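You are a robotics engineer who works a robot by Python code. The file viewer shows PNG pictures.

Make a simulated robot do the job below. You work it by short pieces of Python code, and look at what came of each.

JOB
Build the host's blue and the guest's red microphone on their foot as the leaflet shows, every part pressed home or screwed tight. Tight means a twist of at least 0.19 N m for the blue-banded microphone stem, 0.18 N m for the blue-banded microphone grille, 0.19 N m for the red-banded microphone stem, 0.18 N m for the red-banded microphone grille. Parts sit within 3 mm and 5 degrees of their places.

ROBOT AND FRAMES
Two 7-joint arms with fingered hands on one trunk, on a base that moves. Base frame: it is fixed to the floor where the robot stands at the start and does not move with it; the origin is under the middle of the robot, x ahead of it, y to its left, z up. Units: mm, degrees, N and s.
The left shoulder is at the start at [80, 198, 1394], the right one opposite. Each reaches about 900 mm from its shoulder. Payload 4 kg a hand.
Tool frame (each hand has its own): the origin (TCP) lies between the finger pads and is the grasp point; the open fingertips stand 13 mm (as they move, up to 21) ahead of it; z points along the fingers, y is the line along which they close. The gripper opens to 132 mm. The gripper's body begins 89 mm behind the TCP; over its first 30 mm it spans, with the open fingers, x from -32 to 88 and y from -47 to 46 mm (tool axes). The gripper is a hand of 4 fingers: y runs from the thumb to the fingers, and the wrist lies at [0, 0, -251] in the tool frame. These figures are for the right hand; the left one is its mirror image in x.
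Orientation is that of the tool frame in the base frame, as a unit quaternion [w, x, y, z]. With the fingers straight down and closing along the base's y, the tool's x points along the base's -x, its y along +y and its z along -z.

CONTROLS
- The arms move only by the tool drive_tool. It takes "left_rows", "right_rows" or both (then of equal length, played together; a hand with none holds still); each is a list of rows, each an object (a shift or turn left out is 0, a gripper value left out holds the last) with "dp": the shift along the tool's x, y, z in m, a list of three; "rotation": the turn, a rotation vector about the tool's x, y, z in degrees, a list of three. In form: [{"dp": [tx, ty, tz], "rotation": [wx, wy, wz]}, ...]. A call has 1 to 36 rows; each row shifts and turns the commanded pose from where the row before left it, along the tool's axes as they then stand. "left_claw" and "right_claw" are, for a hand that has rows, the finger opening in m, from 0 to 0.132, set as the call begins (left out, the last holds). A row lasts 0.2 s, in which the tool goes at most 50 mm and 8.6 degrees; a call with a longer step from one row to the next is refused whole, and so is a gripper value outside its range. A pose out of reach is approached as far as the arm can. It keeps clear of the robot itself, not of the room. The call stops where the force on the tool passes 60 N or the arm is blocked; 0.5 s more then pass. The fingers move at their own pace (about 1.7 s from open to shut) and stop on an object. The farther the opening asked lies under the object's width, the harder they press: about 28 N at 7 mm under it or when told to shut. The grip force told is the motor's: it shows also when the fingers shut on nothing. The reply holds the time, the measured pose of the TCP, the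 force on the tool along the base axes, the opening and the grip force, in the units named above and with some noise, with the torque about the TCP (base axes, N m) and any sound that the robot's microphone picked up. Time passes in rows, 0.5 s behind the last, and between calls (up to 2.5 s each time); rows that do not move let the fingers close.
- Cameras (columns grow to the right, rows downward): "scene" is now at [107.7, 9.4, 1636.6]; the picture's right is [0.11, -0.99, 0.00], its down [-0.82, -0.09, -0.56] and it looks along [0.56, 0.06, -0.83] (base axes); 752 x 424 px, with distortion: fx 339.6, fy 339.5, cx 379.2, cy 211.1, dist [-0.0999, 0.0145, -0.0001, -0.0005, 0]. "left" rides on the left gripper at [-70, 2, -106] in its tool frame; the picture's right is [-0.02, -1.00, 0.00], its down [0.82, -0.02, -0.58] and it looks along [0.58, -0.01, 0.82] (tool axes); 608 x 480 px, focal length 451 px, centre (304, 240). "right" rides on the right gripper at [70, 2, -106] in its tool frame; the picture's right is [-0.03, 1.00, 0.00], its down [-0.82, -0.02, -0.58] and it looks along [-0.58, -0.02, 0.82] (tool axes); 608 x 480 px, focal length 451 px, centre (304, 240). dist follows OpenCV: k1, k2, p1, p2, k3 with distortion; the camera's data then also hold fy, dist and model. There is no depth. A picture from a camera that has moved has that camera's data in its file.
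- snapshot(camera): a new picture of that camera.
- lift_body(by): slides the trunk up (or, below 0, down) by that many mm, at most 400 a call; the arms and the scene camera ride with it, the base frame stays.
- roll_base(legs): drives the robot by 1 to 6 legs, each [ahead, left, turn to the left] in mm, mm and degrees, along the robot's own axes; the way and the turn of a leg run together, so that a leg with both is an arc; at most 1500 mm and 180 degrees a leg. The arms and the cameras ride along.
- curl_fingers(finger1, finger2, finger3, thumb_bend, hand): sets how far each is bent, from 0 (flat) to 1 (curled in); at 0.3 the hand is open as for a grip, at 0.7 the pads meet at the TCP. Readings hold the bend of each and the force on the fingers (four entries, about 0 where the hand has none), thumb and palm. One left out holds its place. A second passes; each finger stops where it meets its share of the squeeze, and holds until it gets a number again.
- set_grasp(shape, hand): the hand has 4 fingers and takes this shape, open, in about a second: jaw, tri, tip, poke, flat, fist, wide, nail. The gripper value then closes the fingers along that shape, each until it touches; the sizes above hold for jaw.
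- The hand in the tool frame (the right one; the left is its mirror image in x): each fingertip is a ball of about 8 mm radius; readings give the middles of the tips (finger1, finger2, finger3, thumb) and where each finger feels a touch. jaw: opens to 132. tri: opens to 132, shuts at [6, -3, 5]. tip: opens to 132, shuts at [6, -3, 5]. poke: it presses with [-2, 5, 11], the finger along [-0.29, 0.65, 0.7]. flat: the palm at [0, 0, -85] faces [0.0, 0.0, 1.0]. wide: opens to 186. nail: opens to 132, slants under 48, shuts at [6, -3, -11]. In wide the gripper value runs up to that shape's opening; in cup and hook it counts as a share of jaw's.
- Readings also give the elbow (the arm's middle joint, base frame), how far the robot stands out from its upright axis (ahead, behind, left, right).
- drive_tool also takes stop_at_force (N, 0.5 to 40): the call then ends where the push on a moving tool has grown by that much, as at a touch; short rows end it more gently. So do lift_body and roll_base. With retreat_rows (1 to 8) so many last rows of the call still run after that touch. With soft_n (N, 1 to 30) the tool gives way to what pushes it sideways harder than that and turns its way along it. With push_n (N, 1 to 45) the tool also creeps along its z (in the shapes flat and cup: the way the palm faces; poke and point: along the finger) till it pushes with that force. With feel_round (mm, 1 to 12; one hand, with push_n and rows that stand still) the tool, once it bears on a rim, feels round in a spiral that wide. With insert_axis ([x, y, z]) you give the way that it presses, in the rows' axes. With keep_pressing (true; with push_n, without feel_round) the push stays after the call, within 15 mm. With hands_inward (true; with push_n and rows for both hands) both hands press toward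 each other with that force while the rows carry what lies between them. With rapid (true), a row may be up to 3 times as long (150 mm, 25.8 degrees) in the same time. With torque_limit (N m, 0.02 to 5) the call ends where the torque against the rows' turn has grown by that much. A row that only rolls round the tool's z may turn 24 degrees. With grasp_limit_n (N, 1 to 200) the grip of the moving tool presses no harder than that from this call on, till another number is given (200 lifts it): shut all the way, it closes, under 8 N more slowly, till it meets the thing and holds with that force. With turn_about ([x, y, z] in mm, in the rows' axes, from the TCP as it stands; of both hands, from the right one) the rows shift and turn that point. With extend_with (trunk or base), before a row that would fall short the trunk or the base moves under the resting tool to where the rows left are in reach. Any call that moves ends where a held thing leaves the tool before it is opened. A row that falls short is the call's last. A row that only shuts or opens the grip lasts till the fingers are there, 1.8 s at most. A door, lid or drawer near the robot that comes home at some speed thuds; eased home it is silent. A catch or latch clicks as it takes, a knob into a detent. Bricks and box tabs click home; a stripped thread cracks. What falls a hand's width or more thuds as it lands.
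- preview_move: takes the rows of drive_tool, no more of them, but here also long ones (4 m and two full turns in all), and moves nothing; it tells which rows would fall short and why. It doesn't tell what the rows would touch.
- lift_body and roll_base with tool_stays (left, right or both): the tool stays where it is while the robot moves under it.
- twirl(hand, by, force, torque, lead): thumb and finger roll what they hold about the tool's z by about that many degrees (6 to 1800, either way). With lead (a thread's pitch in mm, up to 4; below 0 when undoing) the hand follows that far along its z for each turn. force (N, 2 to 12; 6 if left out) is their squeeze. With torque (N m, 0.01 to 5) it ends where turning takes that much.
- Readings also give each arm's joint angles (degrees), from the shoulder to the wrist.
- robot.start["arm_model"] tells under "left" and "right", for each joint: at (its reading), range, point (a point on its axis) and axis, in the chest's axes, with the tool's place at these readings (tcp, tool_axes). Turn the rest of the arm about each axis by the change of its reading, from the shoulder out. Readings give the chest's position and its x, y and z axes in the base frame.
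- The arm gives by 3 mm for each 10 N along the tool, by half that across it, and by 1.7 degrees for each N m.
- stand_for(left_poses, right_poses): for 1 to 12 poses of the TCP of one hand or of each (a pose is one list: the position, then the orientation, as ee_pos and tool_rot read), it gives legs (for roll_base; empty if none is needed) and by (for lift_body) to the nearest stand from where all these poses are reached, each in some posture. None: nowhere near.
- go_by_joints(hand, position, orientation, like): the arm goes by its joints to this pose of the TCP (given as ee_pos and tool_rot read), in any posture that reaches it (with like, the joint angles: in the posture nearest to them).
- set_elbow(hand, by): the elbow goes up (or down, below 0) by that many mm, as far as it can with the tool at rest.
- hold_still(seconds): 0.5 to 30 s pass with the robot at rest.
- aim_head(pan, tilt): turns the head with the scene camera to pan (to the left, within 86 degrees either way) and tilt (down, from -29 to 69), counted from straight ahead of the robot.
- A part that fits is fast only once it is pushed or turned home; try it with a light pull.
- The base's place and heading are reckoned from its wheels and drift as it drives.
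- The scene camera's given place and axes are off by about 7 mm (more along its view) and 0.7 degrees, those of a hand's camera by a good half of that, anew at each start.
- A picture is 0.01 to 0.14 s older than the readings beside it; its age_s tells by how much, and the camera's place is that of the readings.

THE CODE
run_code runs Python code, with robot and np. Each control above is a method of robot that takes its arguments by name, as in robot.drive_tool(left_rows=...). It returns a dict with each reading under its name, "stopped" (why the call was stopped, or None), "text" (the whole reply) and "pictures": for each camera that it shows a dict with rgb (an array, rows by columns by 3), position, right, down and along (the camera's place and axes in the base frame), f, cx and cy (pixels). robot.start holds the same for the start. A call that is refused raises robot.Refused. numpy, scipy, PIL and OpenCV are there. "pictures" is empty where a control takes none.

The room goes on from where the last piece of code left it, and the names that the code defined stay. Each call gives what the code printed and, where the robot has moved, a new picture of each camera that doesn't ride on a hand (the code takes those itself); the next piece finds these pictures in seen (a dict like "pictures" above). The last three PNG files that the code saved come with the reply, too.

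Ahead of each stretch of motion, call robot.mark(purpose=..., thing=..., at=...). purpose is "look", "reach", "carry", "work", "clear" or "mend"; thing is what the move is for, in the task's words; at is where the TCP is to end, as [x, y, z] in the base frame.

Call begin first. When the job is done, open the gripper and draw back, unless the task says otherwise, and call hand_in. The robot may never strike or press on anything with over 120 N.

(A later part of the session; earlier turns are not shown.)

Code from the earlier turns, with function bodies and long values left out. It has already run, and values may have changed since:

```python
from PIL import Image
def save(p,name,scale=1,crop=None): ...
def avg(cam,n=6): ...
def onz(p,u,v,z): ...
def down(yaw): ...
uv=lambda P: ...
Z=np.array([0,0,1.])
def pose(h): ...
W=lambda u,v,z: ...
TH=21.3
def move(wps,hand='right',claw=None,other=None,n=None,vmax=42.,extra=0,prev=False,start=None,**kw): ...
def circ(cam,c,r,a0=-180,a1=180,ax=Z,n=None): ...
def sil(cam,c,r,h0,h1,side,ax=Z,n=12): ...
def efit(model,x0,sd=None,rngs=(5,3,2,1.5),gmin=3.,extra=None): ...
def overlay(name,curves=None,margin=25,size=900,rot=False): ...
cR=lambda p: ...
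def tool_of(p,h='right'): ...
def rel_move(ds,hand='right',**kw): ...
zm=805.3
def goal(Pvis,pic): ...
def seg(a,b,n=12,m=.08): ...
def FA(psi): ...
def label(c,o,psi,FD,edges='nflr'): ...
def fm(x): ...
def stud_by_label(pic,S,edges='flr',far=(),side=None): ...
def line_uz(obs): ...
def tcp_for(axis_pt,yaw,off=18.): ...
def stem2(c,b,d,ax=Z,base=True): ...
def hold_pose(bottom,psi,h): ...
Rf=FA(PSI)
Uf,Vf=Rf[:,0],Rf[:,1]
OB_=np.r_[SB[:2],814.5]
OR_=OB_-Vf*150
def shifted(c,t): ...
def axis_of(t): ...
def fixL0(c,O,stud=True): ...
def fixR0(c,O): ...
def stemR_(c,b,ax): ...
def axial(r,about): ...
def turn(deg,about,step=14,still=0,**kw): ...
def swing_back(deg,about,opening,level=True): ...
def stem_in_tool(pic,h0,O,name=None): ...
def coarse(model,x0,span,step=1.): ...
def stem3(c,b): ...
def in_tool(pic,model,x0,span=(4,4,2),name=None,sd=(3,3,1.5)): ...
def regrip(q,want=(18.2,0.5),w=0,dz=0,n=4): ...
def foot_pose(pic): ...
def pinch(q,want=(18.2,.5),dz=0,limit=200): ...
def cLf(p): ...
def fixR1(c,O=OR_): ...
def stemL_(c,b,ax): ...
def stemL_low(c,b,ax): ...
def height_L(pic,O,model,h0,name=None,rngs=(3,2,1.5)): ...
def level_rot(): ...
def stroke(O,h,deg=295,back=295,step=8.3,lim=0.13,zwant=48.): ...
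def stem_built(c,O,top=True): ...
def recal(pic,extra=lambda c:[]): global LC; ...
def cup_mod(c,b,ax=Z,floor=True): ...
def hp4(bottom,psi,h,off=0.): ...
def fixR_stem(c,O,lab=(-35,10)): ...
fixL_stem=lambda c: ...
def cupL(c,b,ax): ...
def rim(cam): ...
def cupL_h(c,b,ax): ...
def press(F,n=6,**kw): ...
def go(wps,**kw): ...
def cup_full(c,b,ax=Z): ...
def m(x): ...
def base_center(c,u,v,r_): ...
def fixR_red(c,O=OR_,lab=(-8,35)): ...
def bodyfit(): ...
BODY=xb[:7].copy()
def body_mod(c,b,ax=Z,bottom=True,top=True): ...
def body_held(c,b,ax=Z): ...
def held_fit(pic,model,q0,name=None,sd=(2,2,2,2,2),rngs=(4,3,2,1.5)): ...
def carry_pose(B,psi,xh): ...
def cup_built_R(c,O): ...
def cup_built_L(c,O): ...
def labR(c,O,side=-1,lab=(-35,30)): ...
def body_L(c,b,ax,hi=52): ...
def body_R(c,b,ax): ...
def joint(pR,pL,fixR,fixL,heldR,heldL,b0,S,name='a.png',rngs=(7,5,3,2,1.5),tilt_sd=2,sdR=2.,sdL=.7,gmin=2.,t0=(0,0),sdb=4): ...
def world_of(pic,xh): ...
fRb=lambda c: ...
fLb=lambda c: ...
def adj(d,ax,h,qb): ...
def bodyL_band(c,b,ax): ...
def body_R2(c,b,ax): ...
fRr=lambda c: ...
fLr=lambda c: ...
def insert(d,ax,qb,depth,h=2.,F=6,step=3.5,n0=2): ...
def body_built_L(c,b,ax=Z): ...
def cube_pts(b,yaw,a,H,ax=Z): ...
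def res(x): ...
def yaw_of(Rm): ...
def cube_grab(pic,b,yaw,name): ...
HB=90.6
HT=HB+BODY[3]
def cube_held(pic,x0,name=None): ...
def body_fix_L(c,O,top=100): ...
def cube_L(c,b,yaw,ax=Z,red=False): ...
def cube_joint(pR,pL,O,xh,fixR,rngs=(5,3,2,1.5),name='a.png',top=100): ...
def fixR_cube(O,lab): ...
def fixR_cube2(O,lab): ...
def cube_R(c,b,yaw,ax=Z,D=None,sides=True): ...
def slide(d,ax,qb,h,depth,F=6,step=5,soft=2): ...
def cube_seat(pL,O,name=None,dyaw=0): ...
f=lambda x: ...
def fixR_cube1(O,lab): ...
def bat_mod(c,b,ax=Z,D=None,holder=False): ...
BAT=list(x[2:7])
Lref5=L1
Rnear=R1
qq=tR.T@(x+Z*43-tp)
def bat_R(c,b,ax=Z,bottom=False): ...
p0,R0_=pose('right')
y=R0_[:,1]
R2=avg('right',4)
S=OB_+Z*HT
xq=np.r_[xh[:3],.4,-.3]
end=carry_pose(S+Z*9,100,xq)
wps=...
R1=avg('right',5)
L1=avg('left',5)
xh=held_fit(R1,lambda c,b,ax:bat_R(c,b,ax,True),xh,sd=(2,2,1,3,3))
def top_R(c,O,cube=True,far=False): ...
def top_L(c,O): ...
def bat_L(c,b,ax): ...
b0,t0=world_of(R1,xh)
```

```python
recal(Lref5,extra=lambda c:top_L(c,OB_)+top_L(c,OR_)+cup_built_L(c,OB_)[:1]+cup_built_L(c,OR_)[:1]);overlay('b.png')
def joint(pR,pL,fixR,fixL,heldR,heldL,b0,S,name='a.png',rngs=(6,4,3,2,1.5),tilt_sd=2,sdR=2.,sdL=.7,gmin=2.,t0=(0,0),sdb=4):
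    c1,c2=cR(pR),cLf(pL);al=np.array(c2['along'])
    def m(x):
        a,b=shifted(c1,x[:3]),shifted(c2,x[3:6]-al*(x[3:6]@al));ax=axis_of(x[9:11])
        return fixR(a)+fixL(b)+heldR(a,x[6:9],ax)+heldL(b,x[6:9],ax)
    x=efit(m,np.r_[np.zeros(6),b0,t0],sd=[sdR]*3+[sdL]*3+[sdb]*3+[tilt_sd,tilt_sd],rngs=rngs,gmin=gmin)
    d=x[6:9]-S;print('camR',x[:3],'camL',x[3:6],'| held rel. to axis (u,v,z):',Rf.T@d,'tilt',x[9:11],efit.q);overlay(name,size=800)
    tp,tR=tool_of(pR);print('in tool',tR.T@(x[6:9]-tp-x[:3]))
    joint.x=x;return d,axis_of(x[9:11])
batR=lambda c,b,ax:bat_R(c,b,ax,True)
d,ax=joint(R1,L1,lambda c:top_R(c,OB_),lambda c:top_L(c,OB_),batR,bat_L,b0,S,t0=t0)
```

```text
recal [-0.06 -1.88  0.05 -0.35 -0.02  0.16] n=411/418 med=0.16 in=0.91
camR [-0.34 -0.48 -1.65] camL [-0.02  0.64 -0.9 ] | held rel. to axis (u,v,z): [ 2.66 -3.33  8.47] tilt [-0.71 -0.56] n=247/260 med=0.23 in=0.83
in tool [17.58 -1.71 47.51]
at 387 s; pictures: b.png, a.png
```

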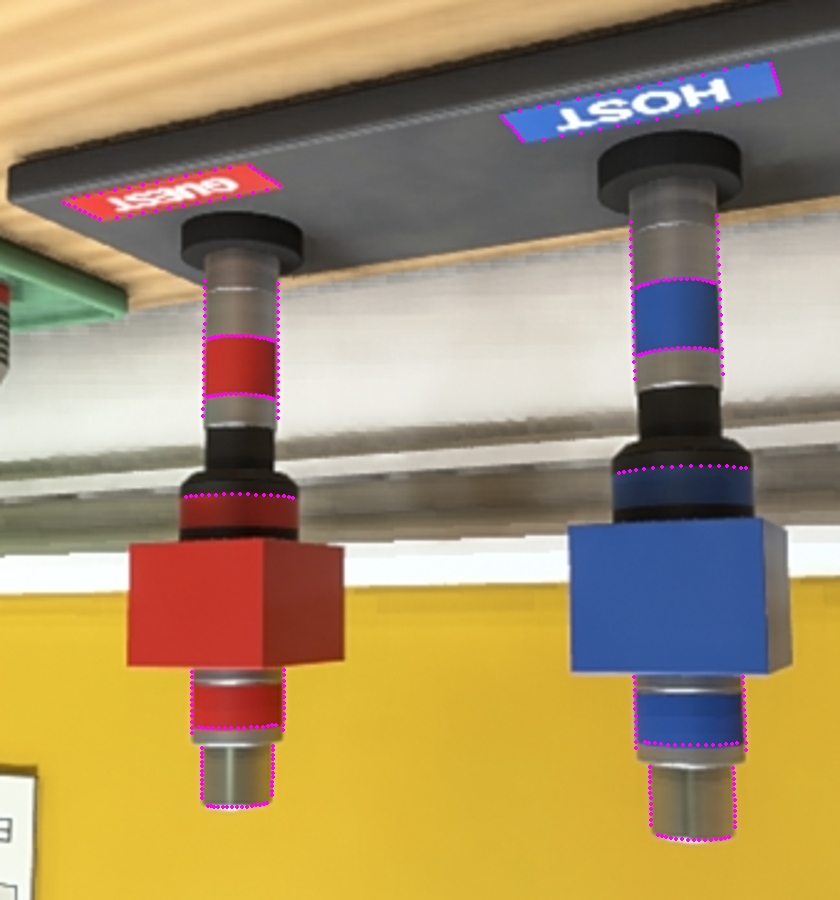

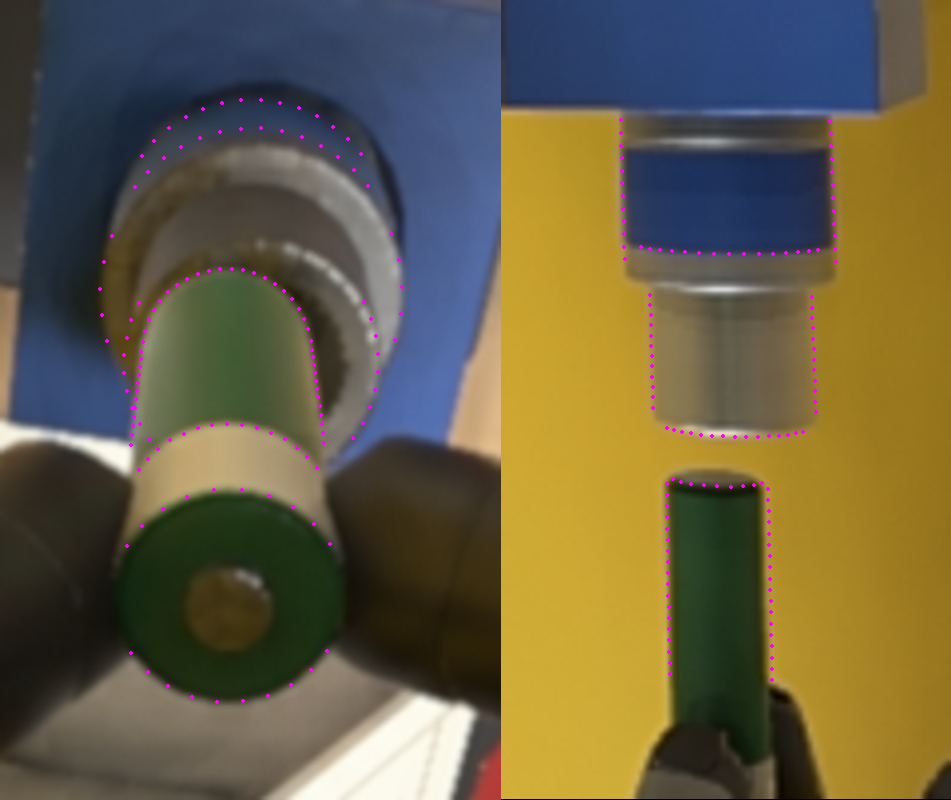

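```python
e=adj(d,ax,3,xh[:3])
robot.mark(purpose='carry',thing='battery',at=list(e[0]))
move([e],n=3,extra=2)
R1=avg('right',5);L1=avg('left',5)
b0,t0=world_of(R1,xh)
d,ax=joint(R1,L1,lambda c:top_R(c,OB_),lambda c:top_L(c,OB_),batR,bat_L,b0,S,t0=t0)
```

```text
t=388.4 stop=None
 right p=[ 664.5  526.1 1058.8] z=[   0.7   -1.3 -100. ] yaw=121.1 F=[-0.7, 0.7, 0.5] T=[-0.06, -0.01, 0.02] w=8.6 g=18.2 q=[-10, 37, 44, 26, 128, 136, -27]
  right joints allow a turn about the tool's z of: [220.0, -150.0]
camR [ 0.89 -0.65 -3.33] camL [-0.02  0.72 -0.84] | held rel. to axis (u,v,z): [0.04 0.44 1.57] tilt [-0.12  0.  ] n=248/260 med=0.22 in=0.77
in tool [17.7  -1.72 47.33]
at 388 s; pictures: scene, a.png
```

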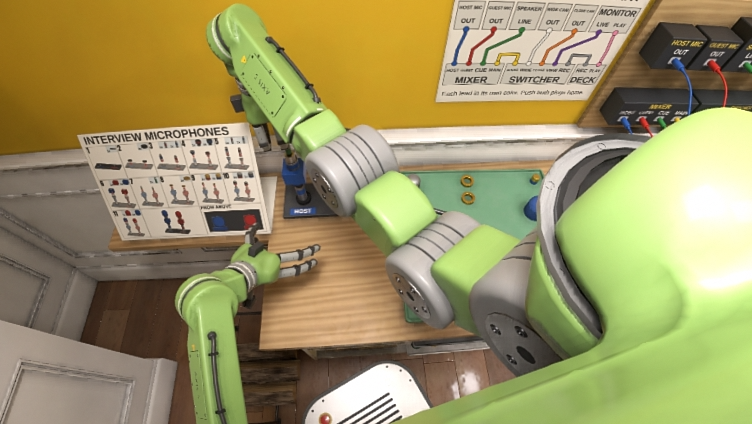

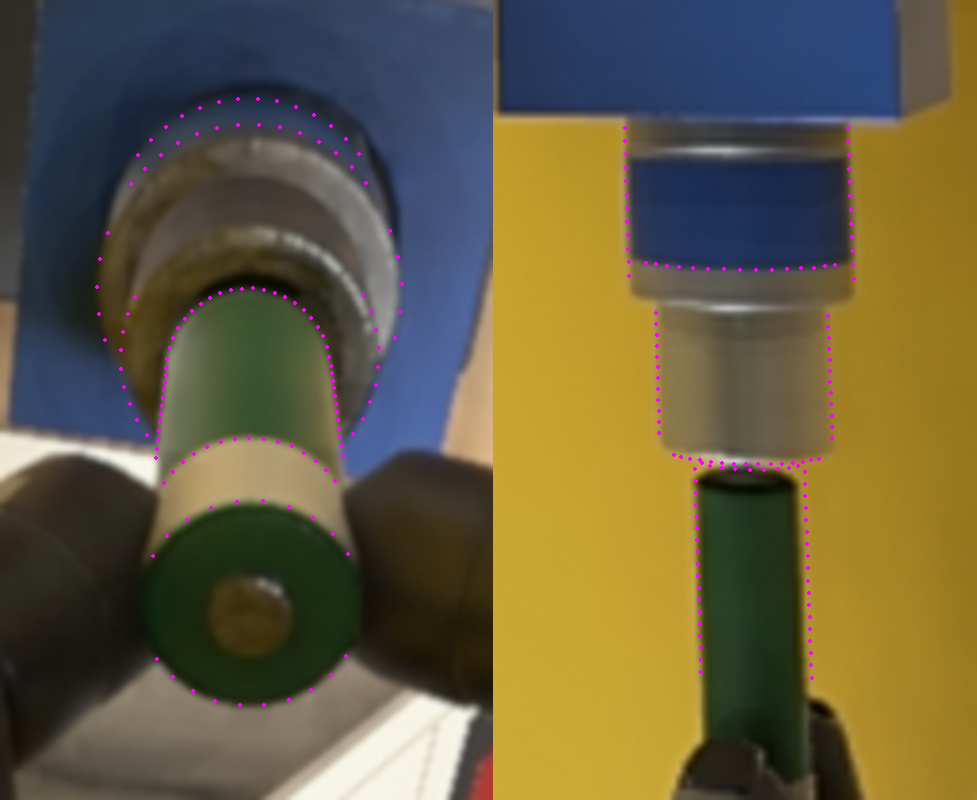

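```python
robot.mark(purpose='carry',thing='battery',at=list(pose('right')[0]-Z*37))
r=rel_move([-Vf*.15-Z*2]+[-Z*3]+[-Z*5]*6+[-Z*3]*3,stop_at_force=3)
L1=avg('left',4);R1=avg('right',3);save(R1,'b.png',3,crop=(190,0,440,250));Image.fromarray(L1['rgb']).rotate(180).crop((140,30,280,190)).resize((840,960),Image.LANCZOS).save('a.png')
```

```text
t=391.0 stop=stopped in row 10 (right hand): the force on the tool changed by as much as was asked; the commanded pose now lies on the row's line, as far along as the tool got
 right p=[ 664.7  527.5 1023.1] z=[   0.6   -1.5 -100. ] yaw=121.1 F=[-0.4, 0.3, 1.4] T=[-0.03, 0.0, 0.0] w=8.6 g=17.6 q=[-10, 36, 39, 29, 132, 130, -23]
  right joints allow a turn about the tool's z of: [200.0, -150.0] | stopped in row 10 (right hand): the force on the tool changed by as much as was asked; the commanded pose now lies on the row's line, as far along as the tool got
at 391 s; pictures: scene, b.png, a.png
```

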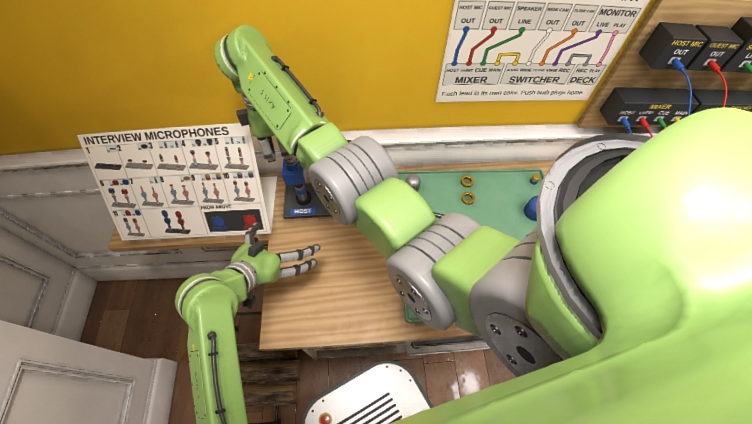

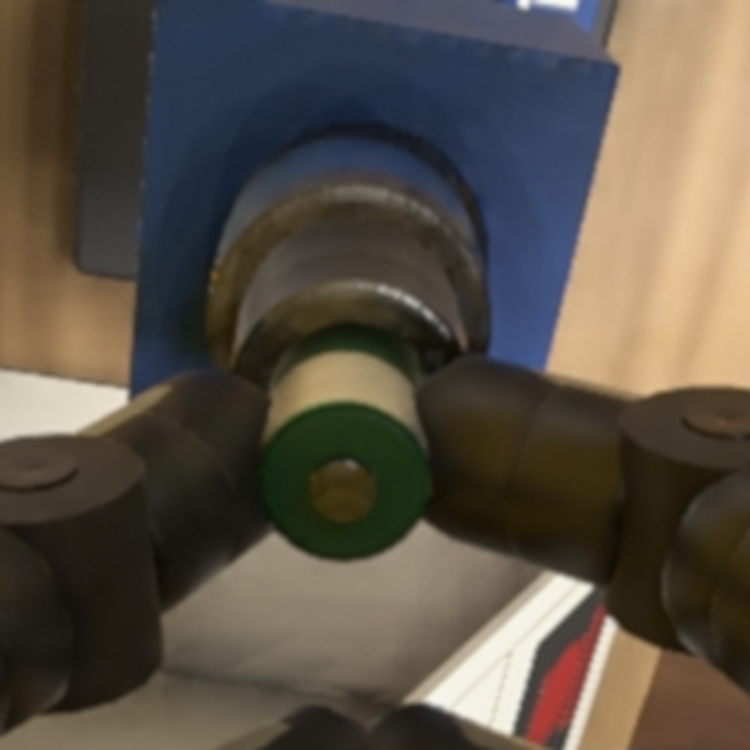

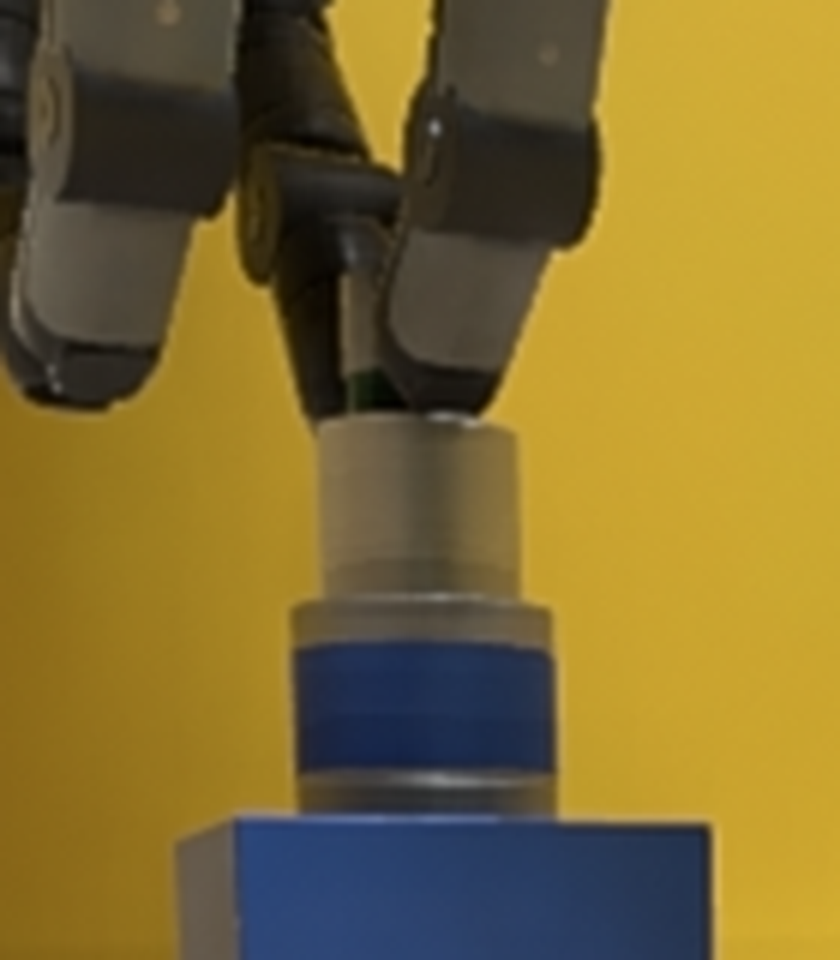

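```python
robot.mark(purpose='clear',thing='battery',at=list(pose('right')[0]+Z*22))
r=rel_move([Z*0,Z*0,Z*2,Z*8,Z*12],claw=26,grasp_limit_n=200)
L1=avg('left',5);R1=avg('right',3);save(R1,'b.png',3,crop=(190,0,440,250));Image.fromarray(L1['rgb']).rotate(180).crop((140,30,280,190)).resize((840,960),Image.LANCZOS).save('a.png')
```

```text
t=393.3 stop=None
 right p=[ 665.5  526.6 1044.8] z=[   0.7   -1.3 -100. ] yaw=121.1 F=[-0.2, 0.3, 0.0] T=[-0.05, -0.01, 0.02] w=25.5 g=0.1 q=[-10, 36, 42, 27, 130, 134, -25]
  right joints allow a turn about the tool's z of: [210.0, -150.0]
at 393 s; pictures: scene, b.png, a.png
```

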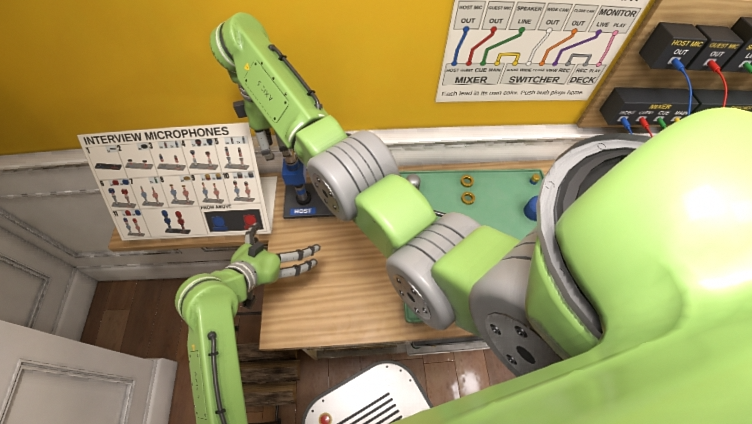

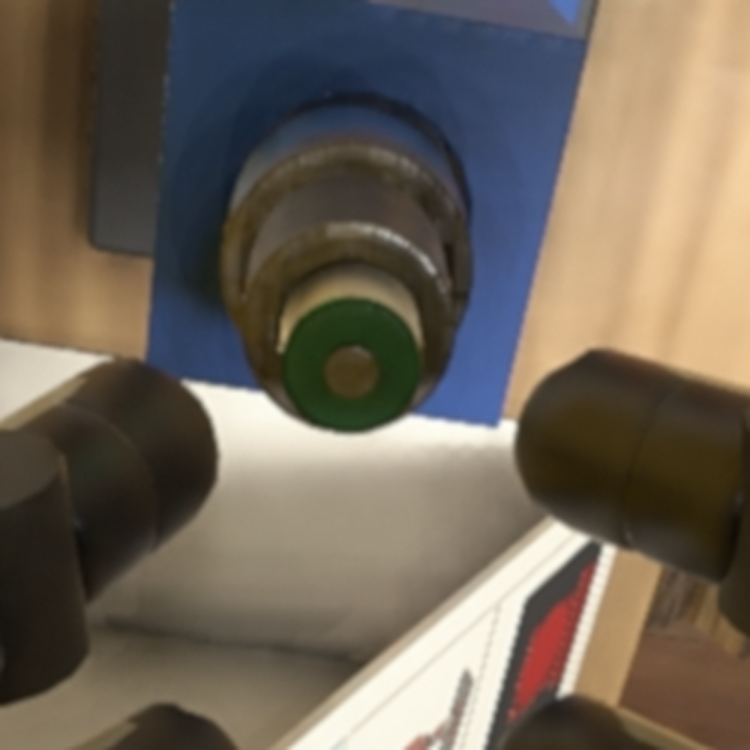

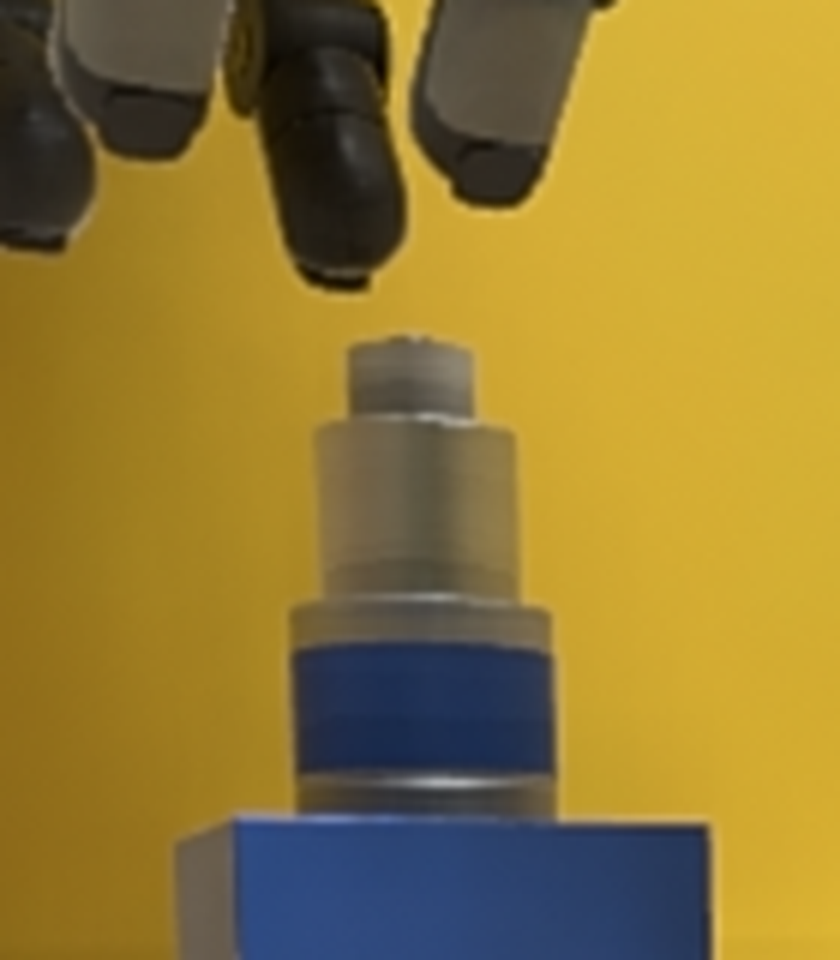

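```python
def bat_top_L(pic,O,name=None):
    c0=cLf(pic);al=np.array(c0['along'])
    def m(x):
        c=shifted(c0,x[1:4]-al*(x[1:4]@al));b=O+Z*(HT+x[0])+Vf*x[4]
        return top_L(c,O)[:1]+top_L(c,O)[2:]+[(c,circ(c,b,7.0,s*25,s*75,n=8)) for s in(1,-1)]+[(c,sil(c,b,7.0,-6,-1,s,n=6)) for s in(1,-1)]
    x=efit(m,[8.7,0,0,0,0],sd=[3,1,1,1,1],rngs=(4,3,2,1.5),gmin=2);print('battery top over rim %.2f'%x[0],x[1:],efit.q)
    if name: overlay(name)
bat_top_L(L1,OB_)
robot.mark(purpose='work',thing='battery',at=list(pose('right')[0]-Z*13))
r=rel_move([Z*0,Z*0,-Z*4,-Z*4,-Z*4,-Z*3,-Z*3],claw=2,stop_at_force=3)
r=press(11,n=4,soft_n=2)
L1=avg('left',5);Image.fromarray(L1['rgb']).rotate(180).crop((140,30,280,190)).resize((840,960),Image.LANCZOS).save('a.png')
```

```text
battery top over rim 8.79 [-0.03  0.68 -0.88  0.38] n=91/91 med=0.09 in=0.98
t=396.1 stop=stopped in row 7 (right hand): the force on the tool changed by as much as was asked; the commanded pose now lies on the row's line, as far along as the tool got
 right p=[ 666.4  528.5 1033.5] z=[   0.7   -1.3 -100. ] yaw=121.1 F=[0.1, 0.4, 0.4] T=[-0.04, 0.03, -0.01] w=0.0 g=28.0 q=[-10, 36, 40, 28, 131, 132, -24]
  right joints allow a turn about the tool's z of: [210.0, -150.0] | stopped in row 7 (right hand): the force on the tool changed by as much as was asked; the commanded pose now lies on the row's line, as far along as the tool got
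t=397.0 stop=None
 right p=[ 665.2  527.3 1032.7] z=[   1.1   -1.3 -100. ] yaw=121.0 F=[-1.2, -1.1, 12.1] T=[-0.22, -0.05, -0.05] w=0.0 g=28.3 q=[-10, 37, 39, 28, 131, 131, -23]
  right joints allow a turn about the tool's z of: [200.0, -150.0]
  mean [-0.39, -0.12, 8.52]
at 397 s; pictures: scene, a.png
```

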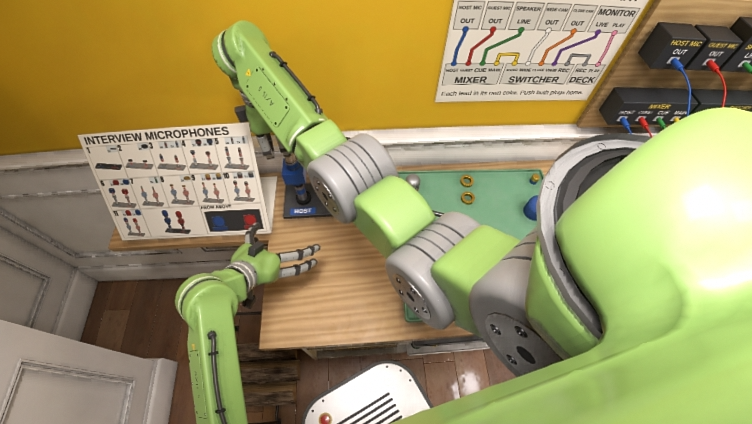

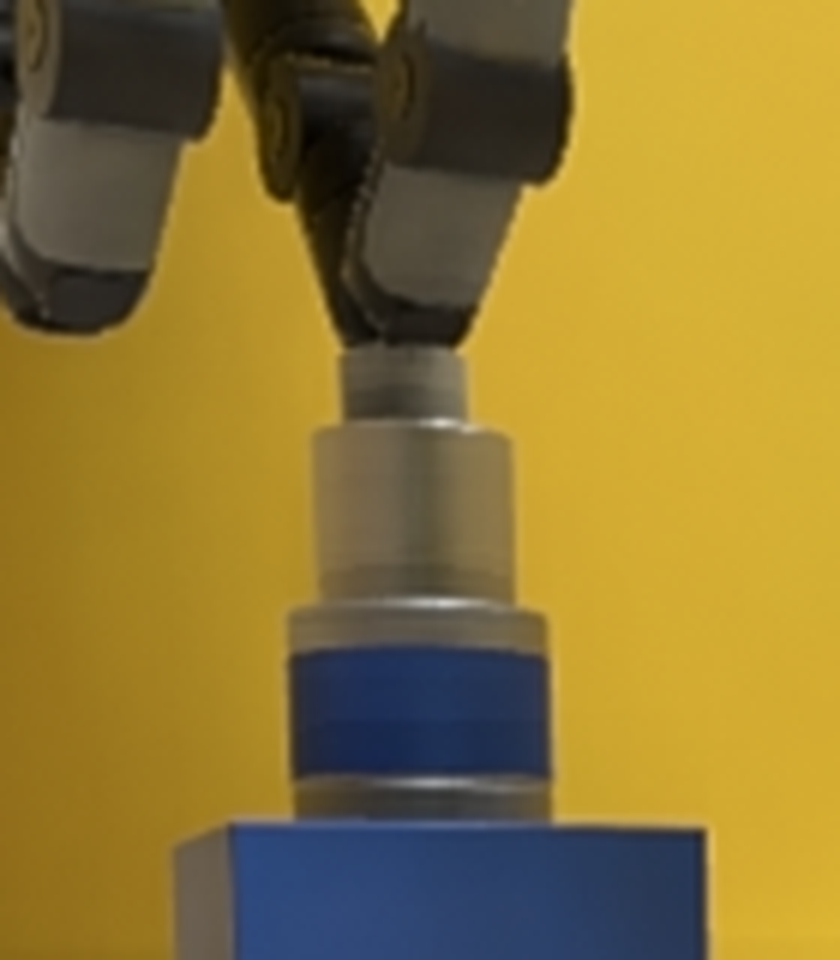

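```python
c=cR(Rnear);T=onz(c,411/1.5,453/1.5,zm+49.5);b2=np.array([T[0],T[1],zm]);print(uv(b2))
p0,R0_=pose('right')
e=hold_pose(b2,55,74)
robot.mark(purpose='reach',thing='battery',at=list(e[0]))
go([(p0+Z*24,R0_),(W(780,200,1062),down(TH+96)),(W(750,60,1045),down(TH+85)),(W(715,-110,975),down(TH+70)),(W(585,-215,905),down(TH+58)),e],extra=2,claw=28)
R1=avg('right',4);save(R1,'b.png',1.5)
q,x=in_tool(R1,lambda c,b:bat_mod(c,b,holder=True),b2,span=(5,5,2),name='a.png')
L1=avg('left',4);bat_top_L(L1,OB_)
```

```text
[ 497.42 -205.33  805.3 ]
t=402.2 stop=None
 right p=[541.6   4.2 880. ] z=[  -0.3   -0.2 -100. ] yaw=76.6 F=[0.1, -0.5, -0.5] T=[0.03, 0.02, 0.01] w=27.5 g=0.1 q=[59, -56, 59, 95, 138, 121, -41]
  right joints allow a turn about the tool's z of: [220.0, -100.0]
seen at [537.71 -10.1  805.23] in tool [15.37  0.83 73.64] n=111/115 med=0.30 in=0.77
battery top over rim 8.91 [-0.04  0.21 -0.74  0.25] n=91/91 med=0.14 in=1.00
at 402 s; pictures: scene, b.png, a.png
```

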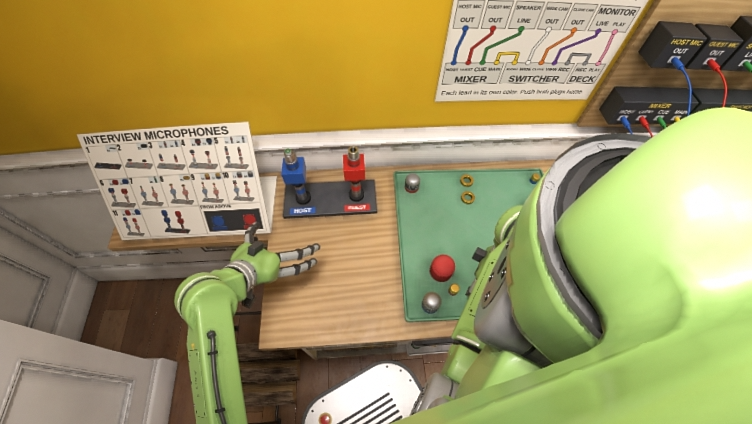

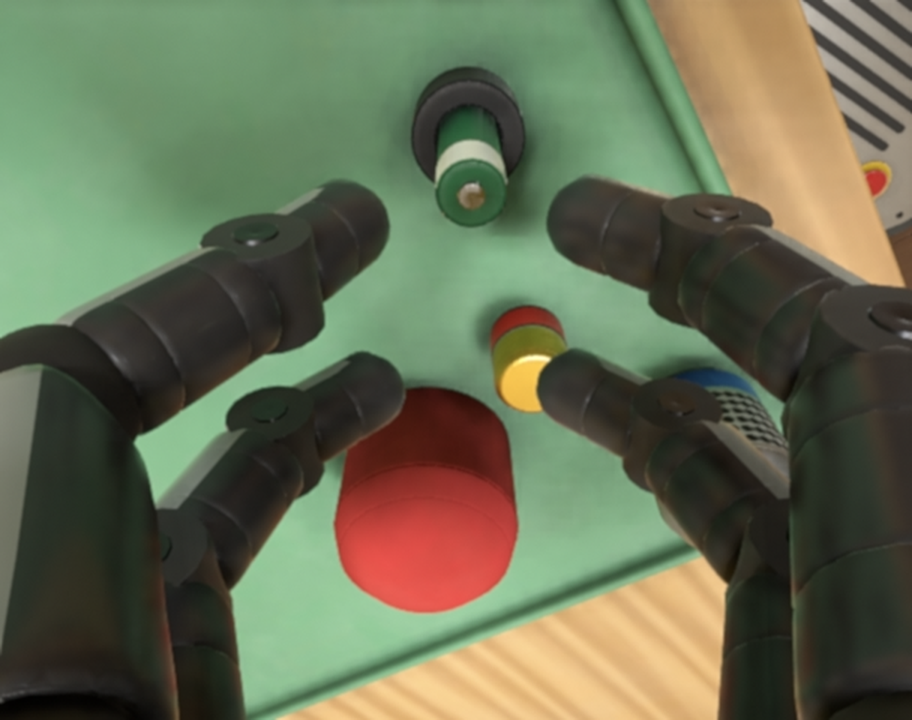

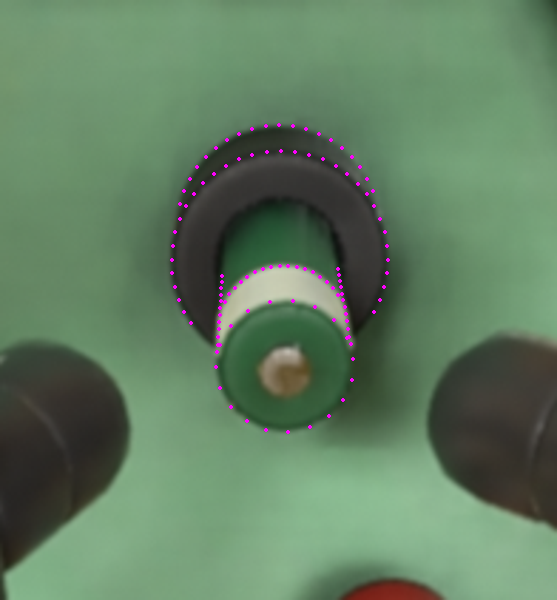

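```python
Rnear2=R1
e=hold_pose(x,55,43.5);tgt=goal(e[0],R1)
robot.mark(purpose='reach',thing='battery',at=list(tgt))
go([(tgt+Z*18,e[1]),(tgt,e[1])],vmax=18,extra=2)
R1=avg('right',4)
q,x=in_tool(R1,lambda c,b:bat_mod(c,b,holder=True),x,span=(3,3,2))
tp,tR=tool_of(R1);qq=tR.T@(x+Z*43-tp);print('grip point in tool',qq)
r=pinch(qq,want=(18.2,-.3),limit=18)
R2=avg('right',4);save(R2,'b.png',1.5)
xh=held_fit(R2,bat_R,[18.2,-.5,q[2]-.5],'a.png',sd=(2,2,1,3,3))
```

```text
t=403.3 stop=None
 right p=[541.9   7.2 853.1] z=[  -0.6   -0.2 -100. ] yaw=76.1 F=[-0.1, -0.1, 0.4] T=[0.02, -0.01, -0.01] w=27.5 g=0.0 q=[58, -52, 52, 96, 140, 117, -38]
  right joints allow a turn about the tool's z of: [210.0, -130.0]
seen at [537.9  -10.22 805.15] in tool [17.95 -0.32 48.1 ] n=114/115 med=0.29 in=0.75
grip point in tool [18.07 -0.06  5.1 ]
t=405.5 stop=None
 right p=[542.    7.2 853.2] z=[  -0.6   -0.2 -100. ] yaw=76.1 F=[0.1, 0.1, -0.2] T=[0.01, 0.03, -0.01] w=6.1 g=18.2 q=[58, -52, 52, 96, 140, 117, -38]
  right joints allow a turn about the tool's z of: [210.0, -130.0]
  ff [15.9, 0.0, 0.0, 0.0, 15.9, 0.1] [[17.1, 12.1, 3.9], [-17.3, 5.4, 3.6], [-17.9, -4.2, 4.0], [19.1, -12.7, 4.9]]
held: bottom in tool [17.96  0.47 47.01] lean of top to tool x,y [ 0.08 -0.62] n=51/51 med=0.13 in=0.94
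at 406 s; pictures: scene, b.png, a.png
```

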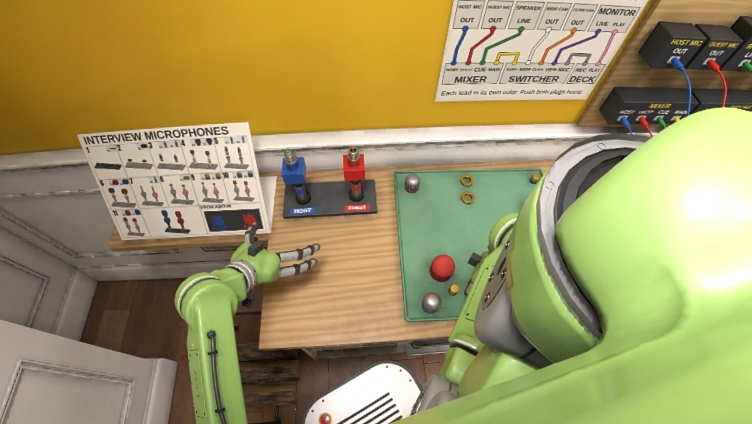

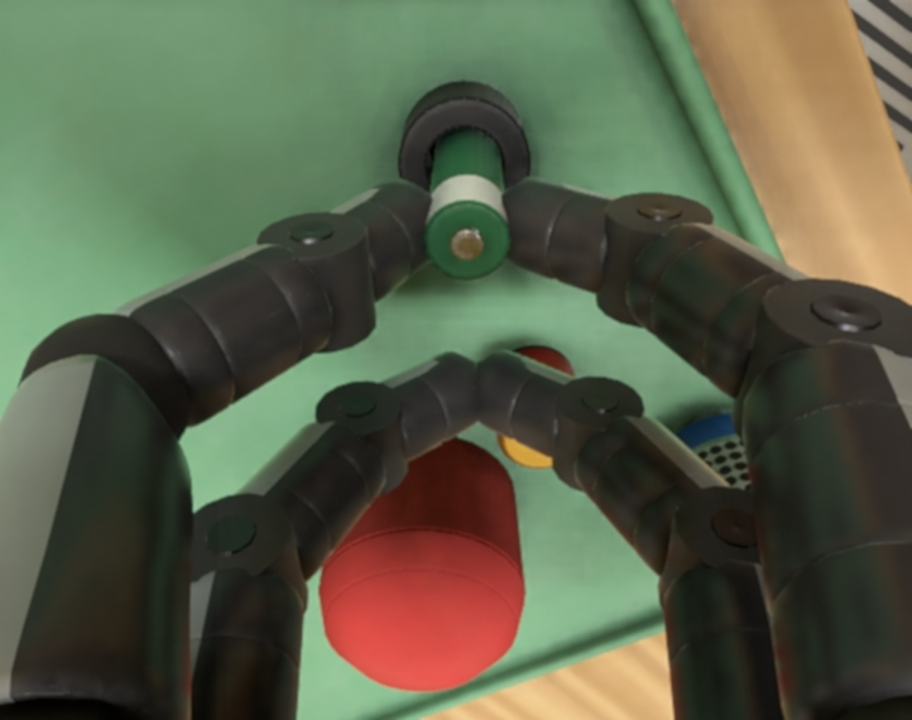

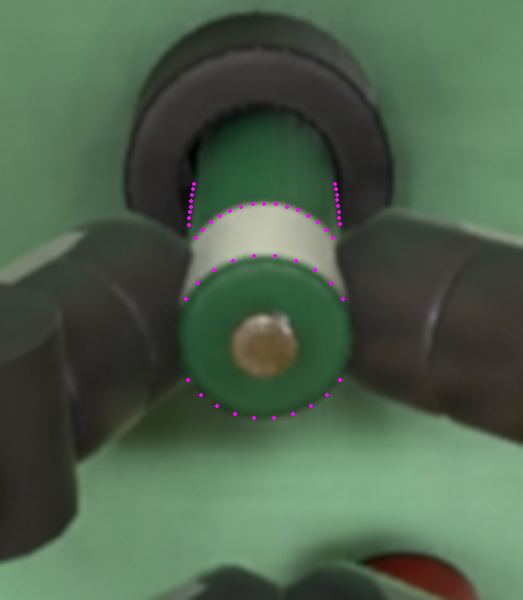

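```python
S=OR_+Z*HT;xq=np.r_[17.9,0,47.2,0,0]
end=carry_pose(S+Z*8,55,xq);p0,R0_=pose('right')
robot.mark(purpose='carry',thing='battery',at=list(end[0]))
r=rel_move([Z*3,Z*6,Z*9,Z*10])
wps=[carry_pose(W(530,-220,852),55,xq),carry_pose(W(630,-215,880),55,xq),carry_pose(W(740,-80,975),55,xq),carry_pose(W(785,25,1030),55,xq),carry_pose(S+Z*21-Vf*8-Uf*5,55,xq),end]
r=go(wps,extra=3)
R1=avg('right',5);L1=avg('left',5)
xh=held_fit(R1,batR,xq,sd=(2,2,1,3,3))
def bat_L(c,b,ax): return [(c,sil(c,b,6.85,1.5,28,s,ax=ax,n=18)) for s in(1,-1)]+[(c,circ(c,b,6.85,-60,60,ax=ax,n=9))]
b0,t0=world_of(R1,xh)
d,ax=joint(R1,L1,lambda c:top_R(c,OR_),lambda c:top_L(c,OR_),batR,bat_L,b0,S,t0=t0)
```

```text
t=406.7 stop=None
 right p=[540.3   8.1 881.7] z=[  -0.3   -0.2 -100. ] yaw=76.1 F=[-0.2, -0.2, 0.4] T=[0.0, -0.02, 0.0] w=6.1 g=18.0 q=[58, -53, 53, 100, 136, 124, -42]
  right joints allow a turn about the tool's z of: [220.0, -110.0]
t=411.3 stop=None
 right p=[ 735.3  389.3 1062.2] z=[  -0.4    0.2 -100. ] yaw=76.6 F=[0.8, 0.4, -0.5] T=[-0.03, 0.02, 0.01] w=6.6 g=18.0 q=[6, 17, 66, 28, 122, 145, -4]
  right joints allow a turn about the tool's z of: [190.0, -180.0]
held: bottom in tool [16.15  0.09 48.25] lean of top to tool x,y [ 1.29 -0.03] n=80/81 med=0.12 in=0.90
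camR [ 0.29 -0.57 -0.48] camL [-0.02  0.48 -0.71] | held rel. to axis (u,v,z): [2.23 0.34 7.08] tilt [-0.49 -1.23] n=247/260 med=0.17 in=0.87
in tool [16.21  0.08 48.18]
at 411 s; pictures: scene, a.png
```

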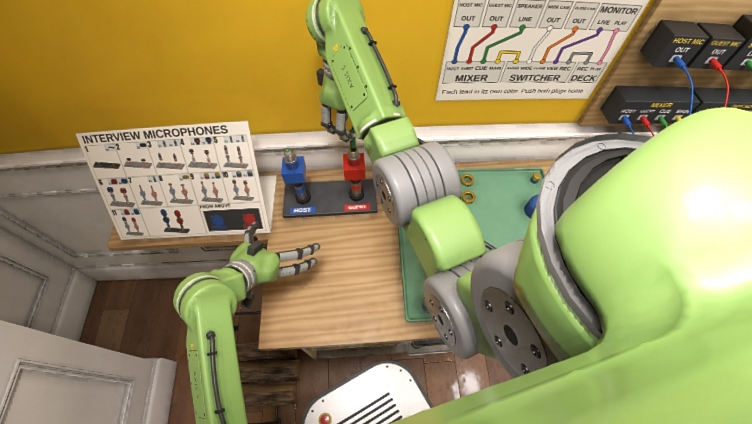

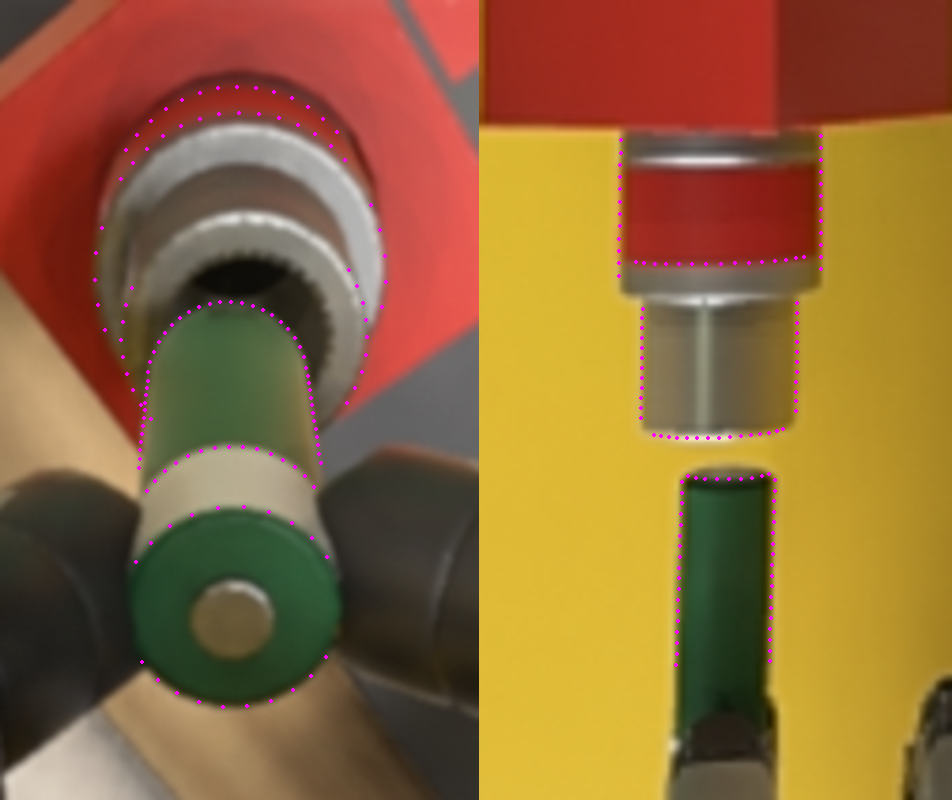

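```python
e=adj(d,ax,3,xh[:3])
robot.mark(purpose='carry',thing='battery',at=list(e[0]))
move([e],n=3,extra=2)
R1=avg('right',5);L1=avg('left',5)
b0,t0=world_of(R1,xh)
d,ax=joint(R1,L1,lambda c:top_R(c,OR_),lambda c:top_L(c,OR_)[:1]+top_L(c,OR_)[2:],batR,lambda c,b,ax:bat_L(c,b,ax)[:2],b0,S,t0=t0)
```

```text
t=412.8 stop=None
 right p=[ 732.9  388.7 1059.5] z=[  -0.2   -1.7 -100. ] yaw=76.6 F=[0.3, -0.3, 0.0] T=[-0.01, 0.01, -0.03] w=6.2 g=17.8 q=[6, 17, 66, 27, 122, 145, -4]
  right joints allow a turn about the tool's z of: [190.0, -180.0]
camR [-0.64 -0.27  1.27] camL [-0.02  0.41 -0.9 ] | held rel. to axis (u,v,z): [-0.56 -0.52  4.32] tilt [0.52 0.01] n=226/236 med=0.09 in=0.96
in tool [17.02  0.39 48.21]
at 413 s; pictures: scene, a.png
```

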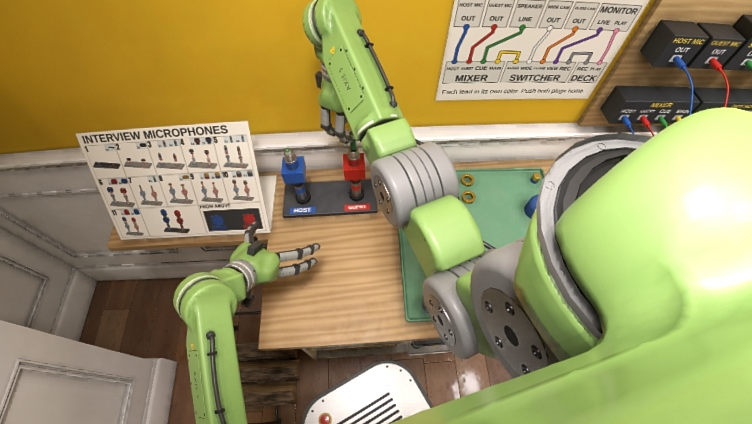

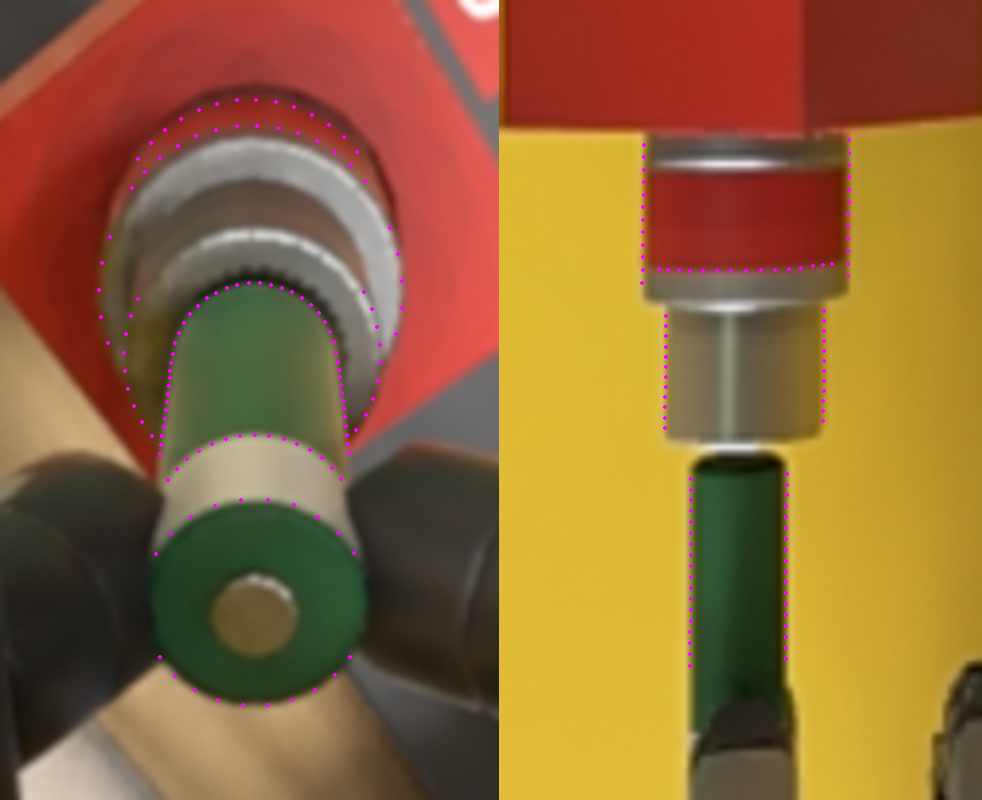

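```python
robot.mark(purpose='carry',thing='battery',at=list(pose('right')[0]-Z*38))
z0=pose('right')[0][2]
r=rel_move([-d*[.8,.8,0]-Z*1.5]+[-Z*3]+[-Z*5]*6+[-Z*3]*3,stop_at_force=3)
print(z0-r['right_ee_pos'][2])
L1=avg('left',4);Image.fromarray(L1['rgb']).rotate(180).crop((330,50,460,200)).resize((780,900),Image.LANCZOS).save('a.png')
if z0-r['right_ee_pos'][2]>30:
    robot.mark(purpose='clear',thing='battery',at=list(pose('right')[0]+Z*22))
    r=rel_move([Z*0,Z*0,Z*2,Z*8,Z*12],claw=26,grasp_limit_n=200)
    L1=avg('left',5);bat_top_L(L1,OR_,'b.png');bat_top_L(L1,OB_)
```

```text
t=415.4 stop=stopped in row 11 (right hand): the force on the tool changed by as much as was asked; the commanded pose now lies on the row's line, as far along as the tool got
 right p=[ 733.   389.3 1023.2] z=[  -0.2   -2.  -100. ] yaw=76.7 F=[-0.2, 1.1, 0.4] T=[0.0, 0.02, 0.0] w=6.4 g=18.2 q=[6, 16, 60, 32, 126, 140, 0]
  right joints allow a turn about the tool's z of: [190.0, -180.0] | stopped in row 11 (right hand): the force on the tool changed by as much as was asked; the commanded pose now lies on the row's line, as far along as the tool got
36.299999999999955
t=417.7 stop=None
 right p=[ 733.8  389.  1045.4] z=[  -0.4   -1.8 -100. ] yaw=76.5 F=[0.0, -0.7, -0.2] T=[0.0, 0.0, -0.02] w=26.8 g=0.0 q=[6, 17, 63, 30, 123, 143, -3]
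  right joints allow a turn about the tool's z of: [190.0, -180.0]
battery top over rim 8.84 [-0.04  0.37 -0.87  0.64] n=91/91 med=0.09 in=1.00
battery top over rim 9.02 [-0.04  0.37 -1.01  0.42] n=91/91 med=0.14 in=0.95
at 418 s; pictures: scene, a.png, b.png
```

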